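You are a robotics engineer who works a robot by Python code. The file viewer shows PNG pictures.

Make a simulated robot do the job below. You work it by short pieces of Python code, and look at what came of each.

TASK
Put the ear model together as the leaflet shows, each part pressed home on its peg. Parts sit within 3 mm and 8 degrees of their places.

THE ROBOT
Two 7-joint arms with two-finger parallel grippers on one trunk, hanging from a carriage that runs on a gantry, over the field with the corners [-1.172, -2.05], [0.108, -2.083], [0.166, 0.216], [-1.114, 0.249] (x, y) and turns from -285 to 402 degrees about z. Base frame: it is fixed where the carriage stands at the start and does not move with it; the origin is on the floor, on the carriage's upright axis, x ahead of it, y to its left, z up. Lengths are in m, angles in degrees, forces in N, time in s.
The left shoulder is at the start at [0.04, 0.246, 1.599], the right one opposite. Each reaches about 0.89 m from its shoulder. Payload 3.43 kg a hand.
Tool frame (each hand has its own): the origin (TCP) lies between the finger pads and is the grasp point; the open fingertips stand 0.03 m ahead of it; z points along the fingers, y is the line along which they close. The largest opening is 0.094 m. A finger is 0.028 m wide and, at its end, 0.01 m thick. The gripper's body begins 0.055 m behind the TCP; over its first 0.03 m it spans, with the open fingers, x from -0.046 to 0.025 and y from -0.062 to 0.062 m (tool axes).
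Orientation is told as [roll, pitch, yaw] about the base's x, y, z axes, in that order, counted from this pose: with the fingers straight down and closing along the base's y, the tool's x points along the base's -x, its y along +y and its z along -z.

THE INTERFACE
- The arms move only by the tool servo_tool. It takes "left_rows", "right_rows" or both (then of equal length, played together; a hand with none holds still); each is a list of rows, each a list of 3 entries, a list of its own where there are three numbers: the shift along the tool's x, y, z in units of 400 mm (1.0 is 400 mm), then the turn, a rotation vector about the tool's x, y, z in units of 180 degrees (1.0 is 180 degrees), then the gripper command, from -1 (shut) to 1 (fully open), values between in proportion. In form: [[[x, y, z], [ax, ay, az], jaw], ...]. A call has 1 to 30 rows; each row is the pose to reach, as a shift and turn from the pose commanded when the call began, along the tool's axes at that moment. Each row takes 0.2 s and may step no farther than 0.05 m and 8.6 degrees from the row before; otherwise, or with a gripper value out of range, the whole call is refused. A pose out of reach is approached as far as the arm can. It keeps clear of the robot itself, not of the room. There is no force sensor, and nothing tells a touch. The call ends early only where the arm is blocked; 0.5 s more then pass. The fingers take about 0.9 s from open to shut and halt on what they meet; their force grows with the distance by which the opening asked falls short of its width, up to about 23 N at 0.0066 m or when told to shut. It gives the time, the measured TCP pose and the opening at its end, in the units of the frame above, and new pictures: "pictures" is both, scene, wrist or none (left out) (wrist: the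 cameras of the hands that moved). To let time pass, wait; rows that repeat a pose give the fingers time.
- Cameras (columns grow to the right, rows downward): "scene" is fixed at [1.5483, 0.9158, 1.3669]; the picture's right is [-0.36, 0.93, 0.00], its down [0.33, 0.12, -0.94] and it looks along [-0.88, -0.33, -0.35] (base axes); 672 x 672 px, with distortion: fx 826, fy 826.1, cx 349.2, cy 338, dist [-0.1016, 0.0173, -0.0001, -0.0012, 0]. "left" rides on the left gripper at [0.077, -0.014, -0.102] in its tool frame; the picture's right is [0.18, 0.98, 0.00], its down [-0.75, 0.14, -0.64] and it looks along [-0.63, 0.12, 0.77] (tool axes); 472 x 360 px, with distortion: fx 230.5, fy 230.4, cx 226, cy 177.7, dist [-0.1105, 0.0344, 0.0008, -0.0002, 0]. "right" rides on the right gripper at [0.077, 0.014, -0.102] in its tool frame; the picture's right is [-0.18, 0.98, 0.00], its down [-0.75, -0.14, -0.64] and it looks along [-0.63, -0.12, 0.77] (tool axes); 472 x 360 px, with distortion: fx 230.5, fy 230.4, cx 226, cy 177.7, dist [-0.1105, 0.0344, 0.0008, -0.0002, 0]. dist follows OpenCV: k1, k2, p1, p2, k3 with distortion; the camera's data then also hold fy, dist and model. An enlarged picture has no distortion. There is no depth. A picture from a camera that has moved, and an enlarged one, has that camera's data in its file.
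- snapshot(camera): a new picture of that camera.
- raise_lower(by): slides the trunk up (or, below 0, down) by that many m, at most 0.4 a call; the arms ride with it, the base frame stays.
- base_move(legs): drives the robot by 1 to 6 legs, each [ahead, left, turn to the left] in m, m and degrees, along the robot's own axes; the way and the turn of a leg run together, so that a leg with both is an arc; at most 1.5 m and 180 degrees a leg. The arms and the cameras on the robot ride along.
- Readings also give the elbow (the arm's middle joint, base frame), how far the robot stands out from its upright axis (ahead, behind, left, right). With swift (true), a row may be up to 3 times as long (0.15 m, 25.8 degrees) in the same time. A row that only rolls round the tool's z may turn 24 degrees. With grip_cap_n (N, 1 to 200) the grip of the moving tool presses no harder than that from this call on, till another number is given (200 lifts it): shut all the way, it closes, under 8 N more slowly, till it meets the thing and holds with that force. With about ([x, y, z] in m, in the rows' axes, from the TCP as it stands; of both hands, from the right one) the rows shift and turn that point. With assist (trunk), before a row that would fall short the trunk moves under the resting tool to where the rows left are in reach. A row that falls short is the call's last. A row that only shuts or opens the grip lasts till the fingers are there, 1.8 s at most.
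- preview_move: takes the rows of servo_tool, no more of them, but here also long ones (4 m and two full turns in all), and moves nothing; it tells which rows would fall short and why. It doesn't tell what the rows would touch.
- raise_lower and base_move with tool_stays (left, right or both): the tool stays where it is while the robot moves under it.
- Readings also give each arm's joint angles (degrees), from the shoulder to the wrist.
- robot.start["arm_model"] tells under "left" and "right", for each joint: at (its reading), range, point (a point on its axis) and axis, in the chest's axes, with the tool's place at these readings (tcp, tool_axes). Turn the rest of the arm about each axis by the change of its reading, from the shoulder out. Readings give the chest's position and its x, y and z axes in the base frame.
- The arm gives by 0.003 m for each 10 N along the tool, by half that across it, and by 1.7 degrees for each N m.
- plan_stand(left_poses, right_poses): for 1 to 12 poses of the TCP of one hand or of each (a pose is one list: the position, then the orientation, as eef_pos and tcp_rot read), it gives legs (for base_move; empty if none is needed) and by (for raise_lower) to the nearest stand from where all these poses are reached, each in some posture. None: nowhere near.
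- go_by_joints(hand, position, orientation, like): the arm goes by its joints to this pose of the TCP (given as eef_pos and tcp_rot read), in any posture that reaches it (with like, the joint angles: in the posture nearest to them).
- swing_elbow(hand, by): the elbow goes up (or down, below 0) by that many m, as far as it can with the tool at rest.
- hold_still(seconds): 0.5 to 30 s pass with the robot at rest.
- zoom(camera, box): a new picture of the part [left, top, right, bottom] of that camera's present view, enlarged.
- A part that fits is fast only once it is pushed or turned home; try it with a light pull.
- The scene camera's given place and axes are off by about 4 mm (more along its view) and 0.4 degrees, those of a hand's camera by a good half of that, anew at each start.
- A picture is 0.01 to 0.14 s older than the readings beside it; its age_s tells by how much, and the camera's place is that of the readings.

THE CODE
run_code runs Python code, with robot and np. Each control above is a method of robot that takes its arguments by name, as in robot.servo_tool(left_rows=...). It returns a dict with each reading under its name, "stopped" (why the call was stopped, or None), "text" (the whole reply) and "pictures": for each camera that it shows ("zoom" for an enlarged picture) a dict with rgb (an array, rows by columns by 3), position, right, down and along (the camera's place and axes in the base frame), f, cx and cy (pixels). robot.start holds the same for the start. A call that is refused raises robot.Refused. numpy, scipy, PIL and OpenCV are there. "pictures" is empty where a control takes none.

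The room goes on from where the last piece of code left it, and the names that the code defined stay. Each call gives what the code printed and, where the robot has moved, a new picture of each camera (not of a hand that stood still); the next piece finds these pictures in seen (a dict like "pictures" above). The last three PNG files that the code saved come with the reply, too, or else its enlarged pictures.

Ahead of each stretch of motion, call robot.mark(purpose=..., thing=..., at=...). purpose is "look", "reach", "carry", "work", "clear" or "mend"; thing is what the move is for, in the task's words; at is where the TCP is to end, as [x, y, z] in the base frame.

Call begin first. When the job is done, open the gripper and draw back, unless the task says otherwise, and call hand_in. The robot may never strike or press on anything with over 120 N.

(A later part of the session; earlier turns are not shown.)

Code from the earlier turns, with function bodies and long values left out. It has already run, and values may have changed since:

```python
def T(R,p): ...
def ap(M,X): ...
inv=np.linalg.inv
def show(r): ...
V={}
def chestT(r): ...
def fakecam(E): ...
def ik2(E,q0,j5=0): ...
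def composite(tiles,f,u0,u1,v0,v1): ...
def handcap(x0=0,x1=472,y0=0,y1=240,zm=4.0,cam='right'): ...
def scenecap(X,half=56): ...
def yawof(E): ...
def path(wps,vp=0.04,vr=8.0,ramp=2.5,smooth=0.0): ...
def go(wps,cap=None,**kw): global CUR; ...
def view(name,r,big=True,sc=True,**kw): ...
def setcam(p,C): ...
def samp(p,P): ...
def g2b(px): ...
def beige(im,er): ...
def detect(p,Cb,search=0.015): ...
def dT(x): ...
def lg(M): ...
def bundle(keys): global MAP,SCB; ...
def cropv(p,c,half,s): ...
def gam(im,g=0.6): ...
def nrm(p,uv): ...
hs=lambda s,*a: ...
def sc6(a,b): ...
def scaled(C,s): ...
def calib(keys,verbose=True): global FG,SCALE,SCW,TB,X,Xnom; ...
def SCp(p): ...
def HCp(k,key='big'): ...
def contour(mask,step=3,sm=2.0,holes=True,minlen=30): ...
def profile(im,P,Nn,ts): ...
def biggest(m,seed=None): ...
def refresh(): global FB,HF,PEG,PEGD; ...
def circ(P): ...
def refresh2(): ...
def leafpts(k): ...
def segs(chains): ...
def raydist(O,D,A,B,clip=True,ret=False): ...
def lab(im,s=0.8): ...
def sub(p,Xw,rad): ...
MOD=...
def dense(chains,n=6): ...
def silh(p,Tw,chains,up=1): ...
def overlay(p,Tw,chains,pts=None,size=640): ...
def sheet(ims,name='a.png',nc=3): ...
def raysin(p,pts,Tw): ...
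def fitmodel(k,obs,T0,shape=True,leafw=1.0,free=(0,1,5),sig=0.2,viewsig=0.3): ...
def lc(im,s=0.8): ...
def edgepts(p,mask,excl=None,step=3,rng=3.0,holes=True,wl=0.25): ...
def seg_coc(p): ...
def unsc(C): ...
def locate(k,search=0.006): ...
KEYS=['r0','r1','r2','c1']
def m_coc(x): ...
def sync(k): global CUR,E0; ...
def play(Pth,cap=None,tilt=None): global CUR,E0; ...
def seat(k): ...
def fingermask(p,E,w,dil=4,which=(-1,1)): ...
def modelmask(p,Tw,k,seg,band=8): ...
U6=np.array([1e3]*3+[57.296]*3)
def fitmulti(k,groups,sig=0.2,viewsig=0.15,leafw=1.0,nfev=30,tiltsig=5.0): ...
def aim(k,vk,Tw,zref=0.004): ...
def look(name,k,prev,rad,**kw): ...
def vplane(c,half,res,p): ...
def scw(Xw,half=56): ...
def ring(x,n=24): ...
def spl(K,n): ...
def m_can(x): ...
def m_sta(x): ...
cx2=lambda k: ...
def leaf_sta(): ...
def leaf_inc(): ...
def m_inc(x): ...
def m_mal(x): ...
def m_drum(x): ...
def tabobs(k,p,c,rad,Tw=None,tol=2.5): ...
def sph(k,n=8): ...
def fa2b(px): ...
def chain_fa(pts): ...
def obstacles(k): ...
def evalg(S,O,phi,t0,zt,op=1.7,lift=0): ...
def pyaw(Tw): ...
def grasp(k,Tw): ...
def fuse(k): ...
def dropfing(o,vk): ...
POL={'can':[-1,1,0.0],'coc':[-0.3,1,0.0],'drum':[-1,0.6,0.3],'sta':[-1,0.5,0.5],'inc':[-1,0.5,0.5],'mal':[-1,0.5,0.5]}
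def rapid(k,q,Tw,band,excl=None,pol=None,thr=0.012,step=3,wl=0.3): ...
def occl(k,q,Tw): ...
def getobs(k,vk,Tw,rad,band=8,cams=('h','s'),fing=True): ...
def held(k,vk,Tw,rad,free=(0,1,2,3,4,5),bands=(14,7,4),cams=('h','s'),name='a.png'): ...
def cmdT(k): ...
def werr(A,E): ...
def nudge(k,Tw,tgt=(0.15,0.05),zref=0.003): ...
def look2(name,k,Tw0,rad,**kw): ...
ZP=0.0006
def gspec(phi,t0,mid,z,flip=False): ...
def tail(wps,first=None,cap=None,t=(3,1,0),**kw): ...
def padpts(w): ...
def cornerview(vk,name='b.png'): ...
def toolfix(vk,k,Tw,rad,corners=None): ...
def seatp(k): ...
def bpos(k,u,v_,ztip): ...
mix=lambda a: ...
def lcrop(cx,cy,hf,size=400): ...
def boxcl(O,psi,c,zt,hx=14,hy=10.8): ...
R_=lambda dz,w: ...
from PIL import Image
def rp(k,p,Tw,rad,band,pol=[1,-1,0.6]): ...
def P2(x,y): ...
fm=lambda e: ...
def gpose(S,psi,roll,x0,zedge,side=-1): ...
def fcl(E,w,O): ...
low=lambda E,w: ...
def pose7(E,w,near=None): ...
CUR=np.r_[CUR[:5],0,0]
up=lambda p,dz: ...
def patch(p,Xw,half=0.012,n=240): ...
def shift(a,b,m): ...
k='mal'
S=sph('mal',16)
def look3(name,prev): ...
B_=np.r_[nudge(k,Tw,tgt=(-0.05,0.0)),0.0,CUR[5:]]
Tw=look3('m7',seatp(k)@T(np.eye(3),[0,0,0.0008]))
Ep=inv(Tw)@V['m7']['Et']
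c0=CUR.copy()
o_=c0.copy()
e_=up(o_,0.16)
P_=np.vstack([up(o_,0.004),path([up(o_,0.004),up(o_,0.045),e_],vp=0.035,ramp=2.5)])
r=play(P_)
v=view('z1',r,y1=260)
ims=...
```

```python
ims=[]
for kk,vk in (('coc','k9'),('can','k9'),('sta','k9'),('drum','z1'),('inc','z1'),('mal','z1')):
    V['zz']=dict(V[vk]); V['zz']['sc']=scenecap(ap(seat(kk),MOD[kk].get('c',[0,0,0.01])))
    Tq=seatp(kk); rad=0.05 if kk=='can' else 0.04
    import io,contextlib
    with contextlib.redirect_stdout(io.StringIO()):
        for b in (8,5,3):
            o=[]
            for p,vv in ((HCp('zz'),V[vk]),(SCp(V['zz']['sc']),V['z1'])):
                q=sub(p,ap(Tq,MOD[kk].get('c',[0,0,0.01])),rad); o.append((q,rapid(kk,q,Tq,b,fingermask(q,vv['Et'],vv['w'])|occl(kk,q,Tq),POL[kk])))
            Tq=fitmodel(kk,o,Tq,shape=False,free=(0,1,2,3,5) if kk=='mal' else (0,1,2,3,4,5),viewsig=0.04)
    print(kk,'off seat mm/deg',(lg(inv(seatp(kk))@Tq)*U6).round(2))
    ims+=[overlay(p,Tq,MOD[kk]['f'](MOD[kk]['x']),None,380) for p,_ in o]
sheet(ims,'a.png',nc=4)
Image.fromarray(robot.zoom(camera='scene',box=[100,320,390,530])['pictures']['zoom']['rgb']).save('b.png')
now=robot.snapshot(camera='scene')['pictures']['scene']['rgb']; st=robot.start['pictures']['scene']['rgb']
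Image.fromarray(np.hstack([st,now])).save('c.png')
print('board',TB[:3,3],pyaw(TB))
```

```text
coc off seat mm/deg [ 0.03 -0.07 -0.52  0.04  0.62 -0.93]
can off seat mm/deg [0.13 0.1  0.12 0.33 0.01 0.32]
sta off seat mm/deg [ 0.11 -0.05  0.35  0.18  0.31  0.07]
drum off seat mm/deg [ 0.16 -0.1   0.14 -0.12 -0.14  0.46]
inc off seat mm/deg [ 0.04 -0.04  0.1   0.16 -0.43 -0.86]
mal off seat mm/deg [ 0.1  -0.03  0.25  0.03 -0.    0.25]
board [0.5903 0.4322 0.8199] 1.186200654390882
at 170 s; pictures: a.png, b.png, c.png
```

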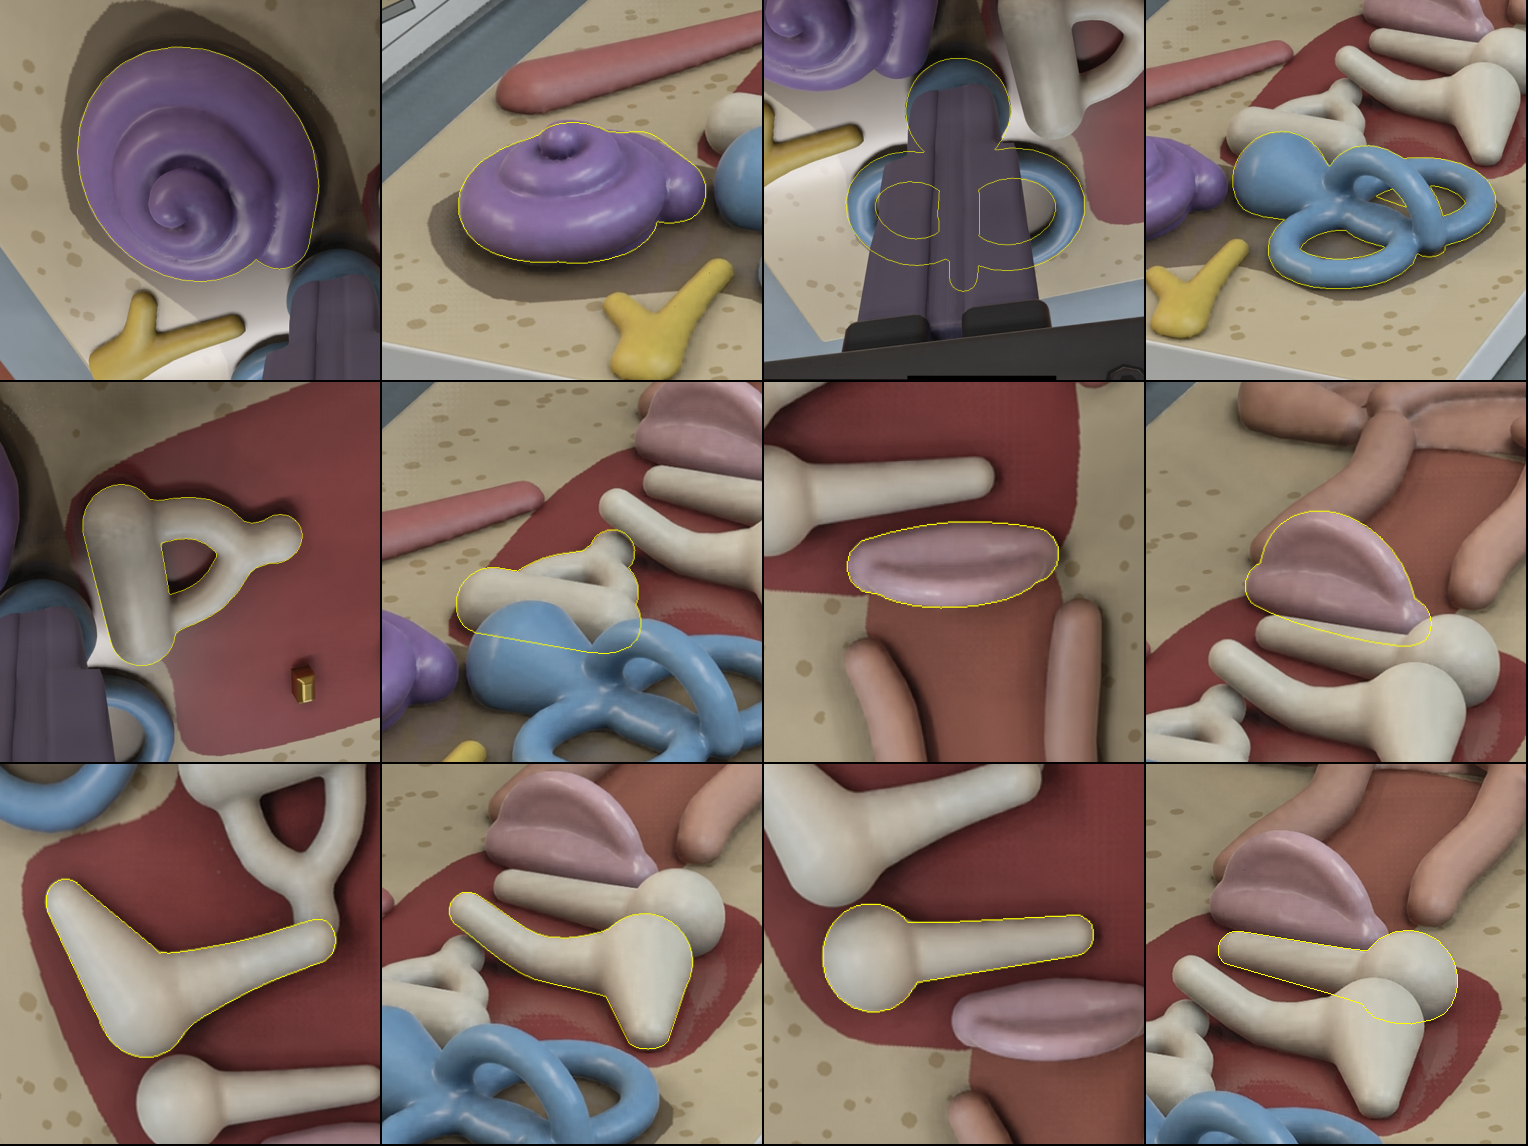

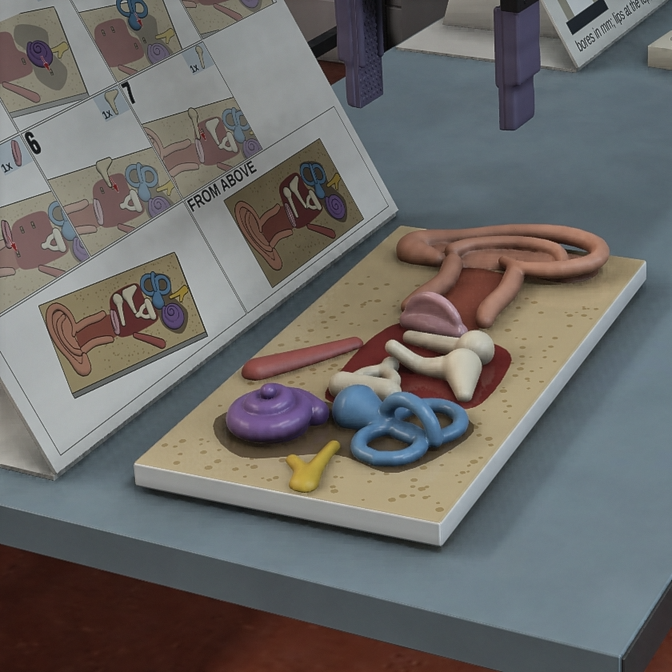

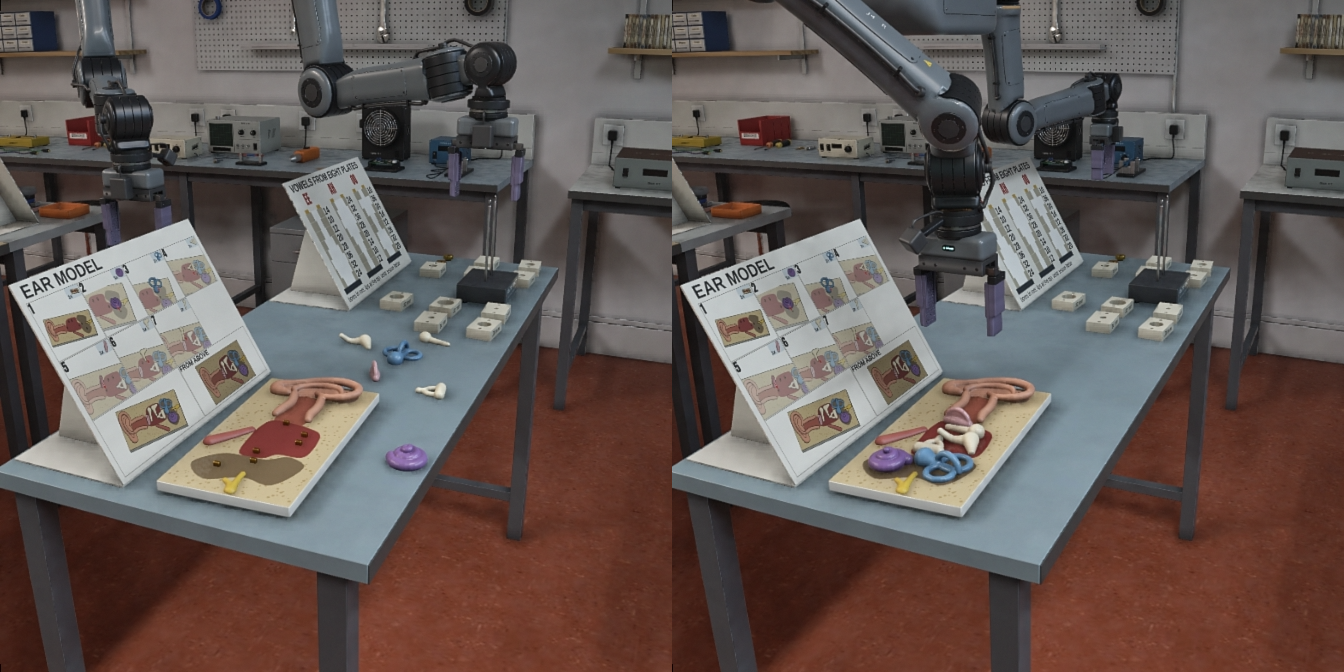

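Request:
hand_in()

```text
Handed in.
```

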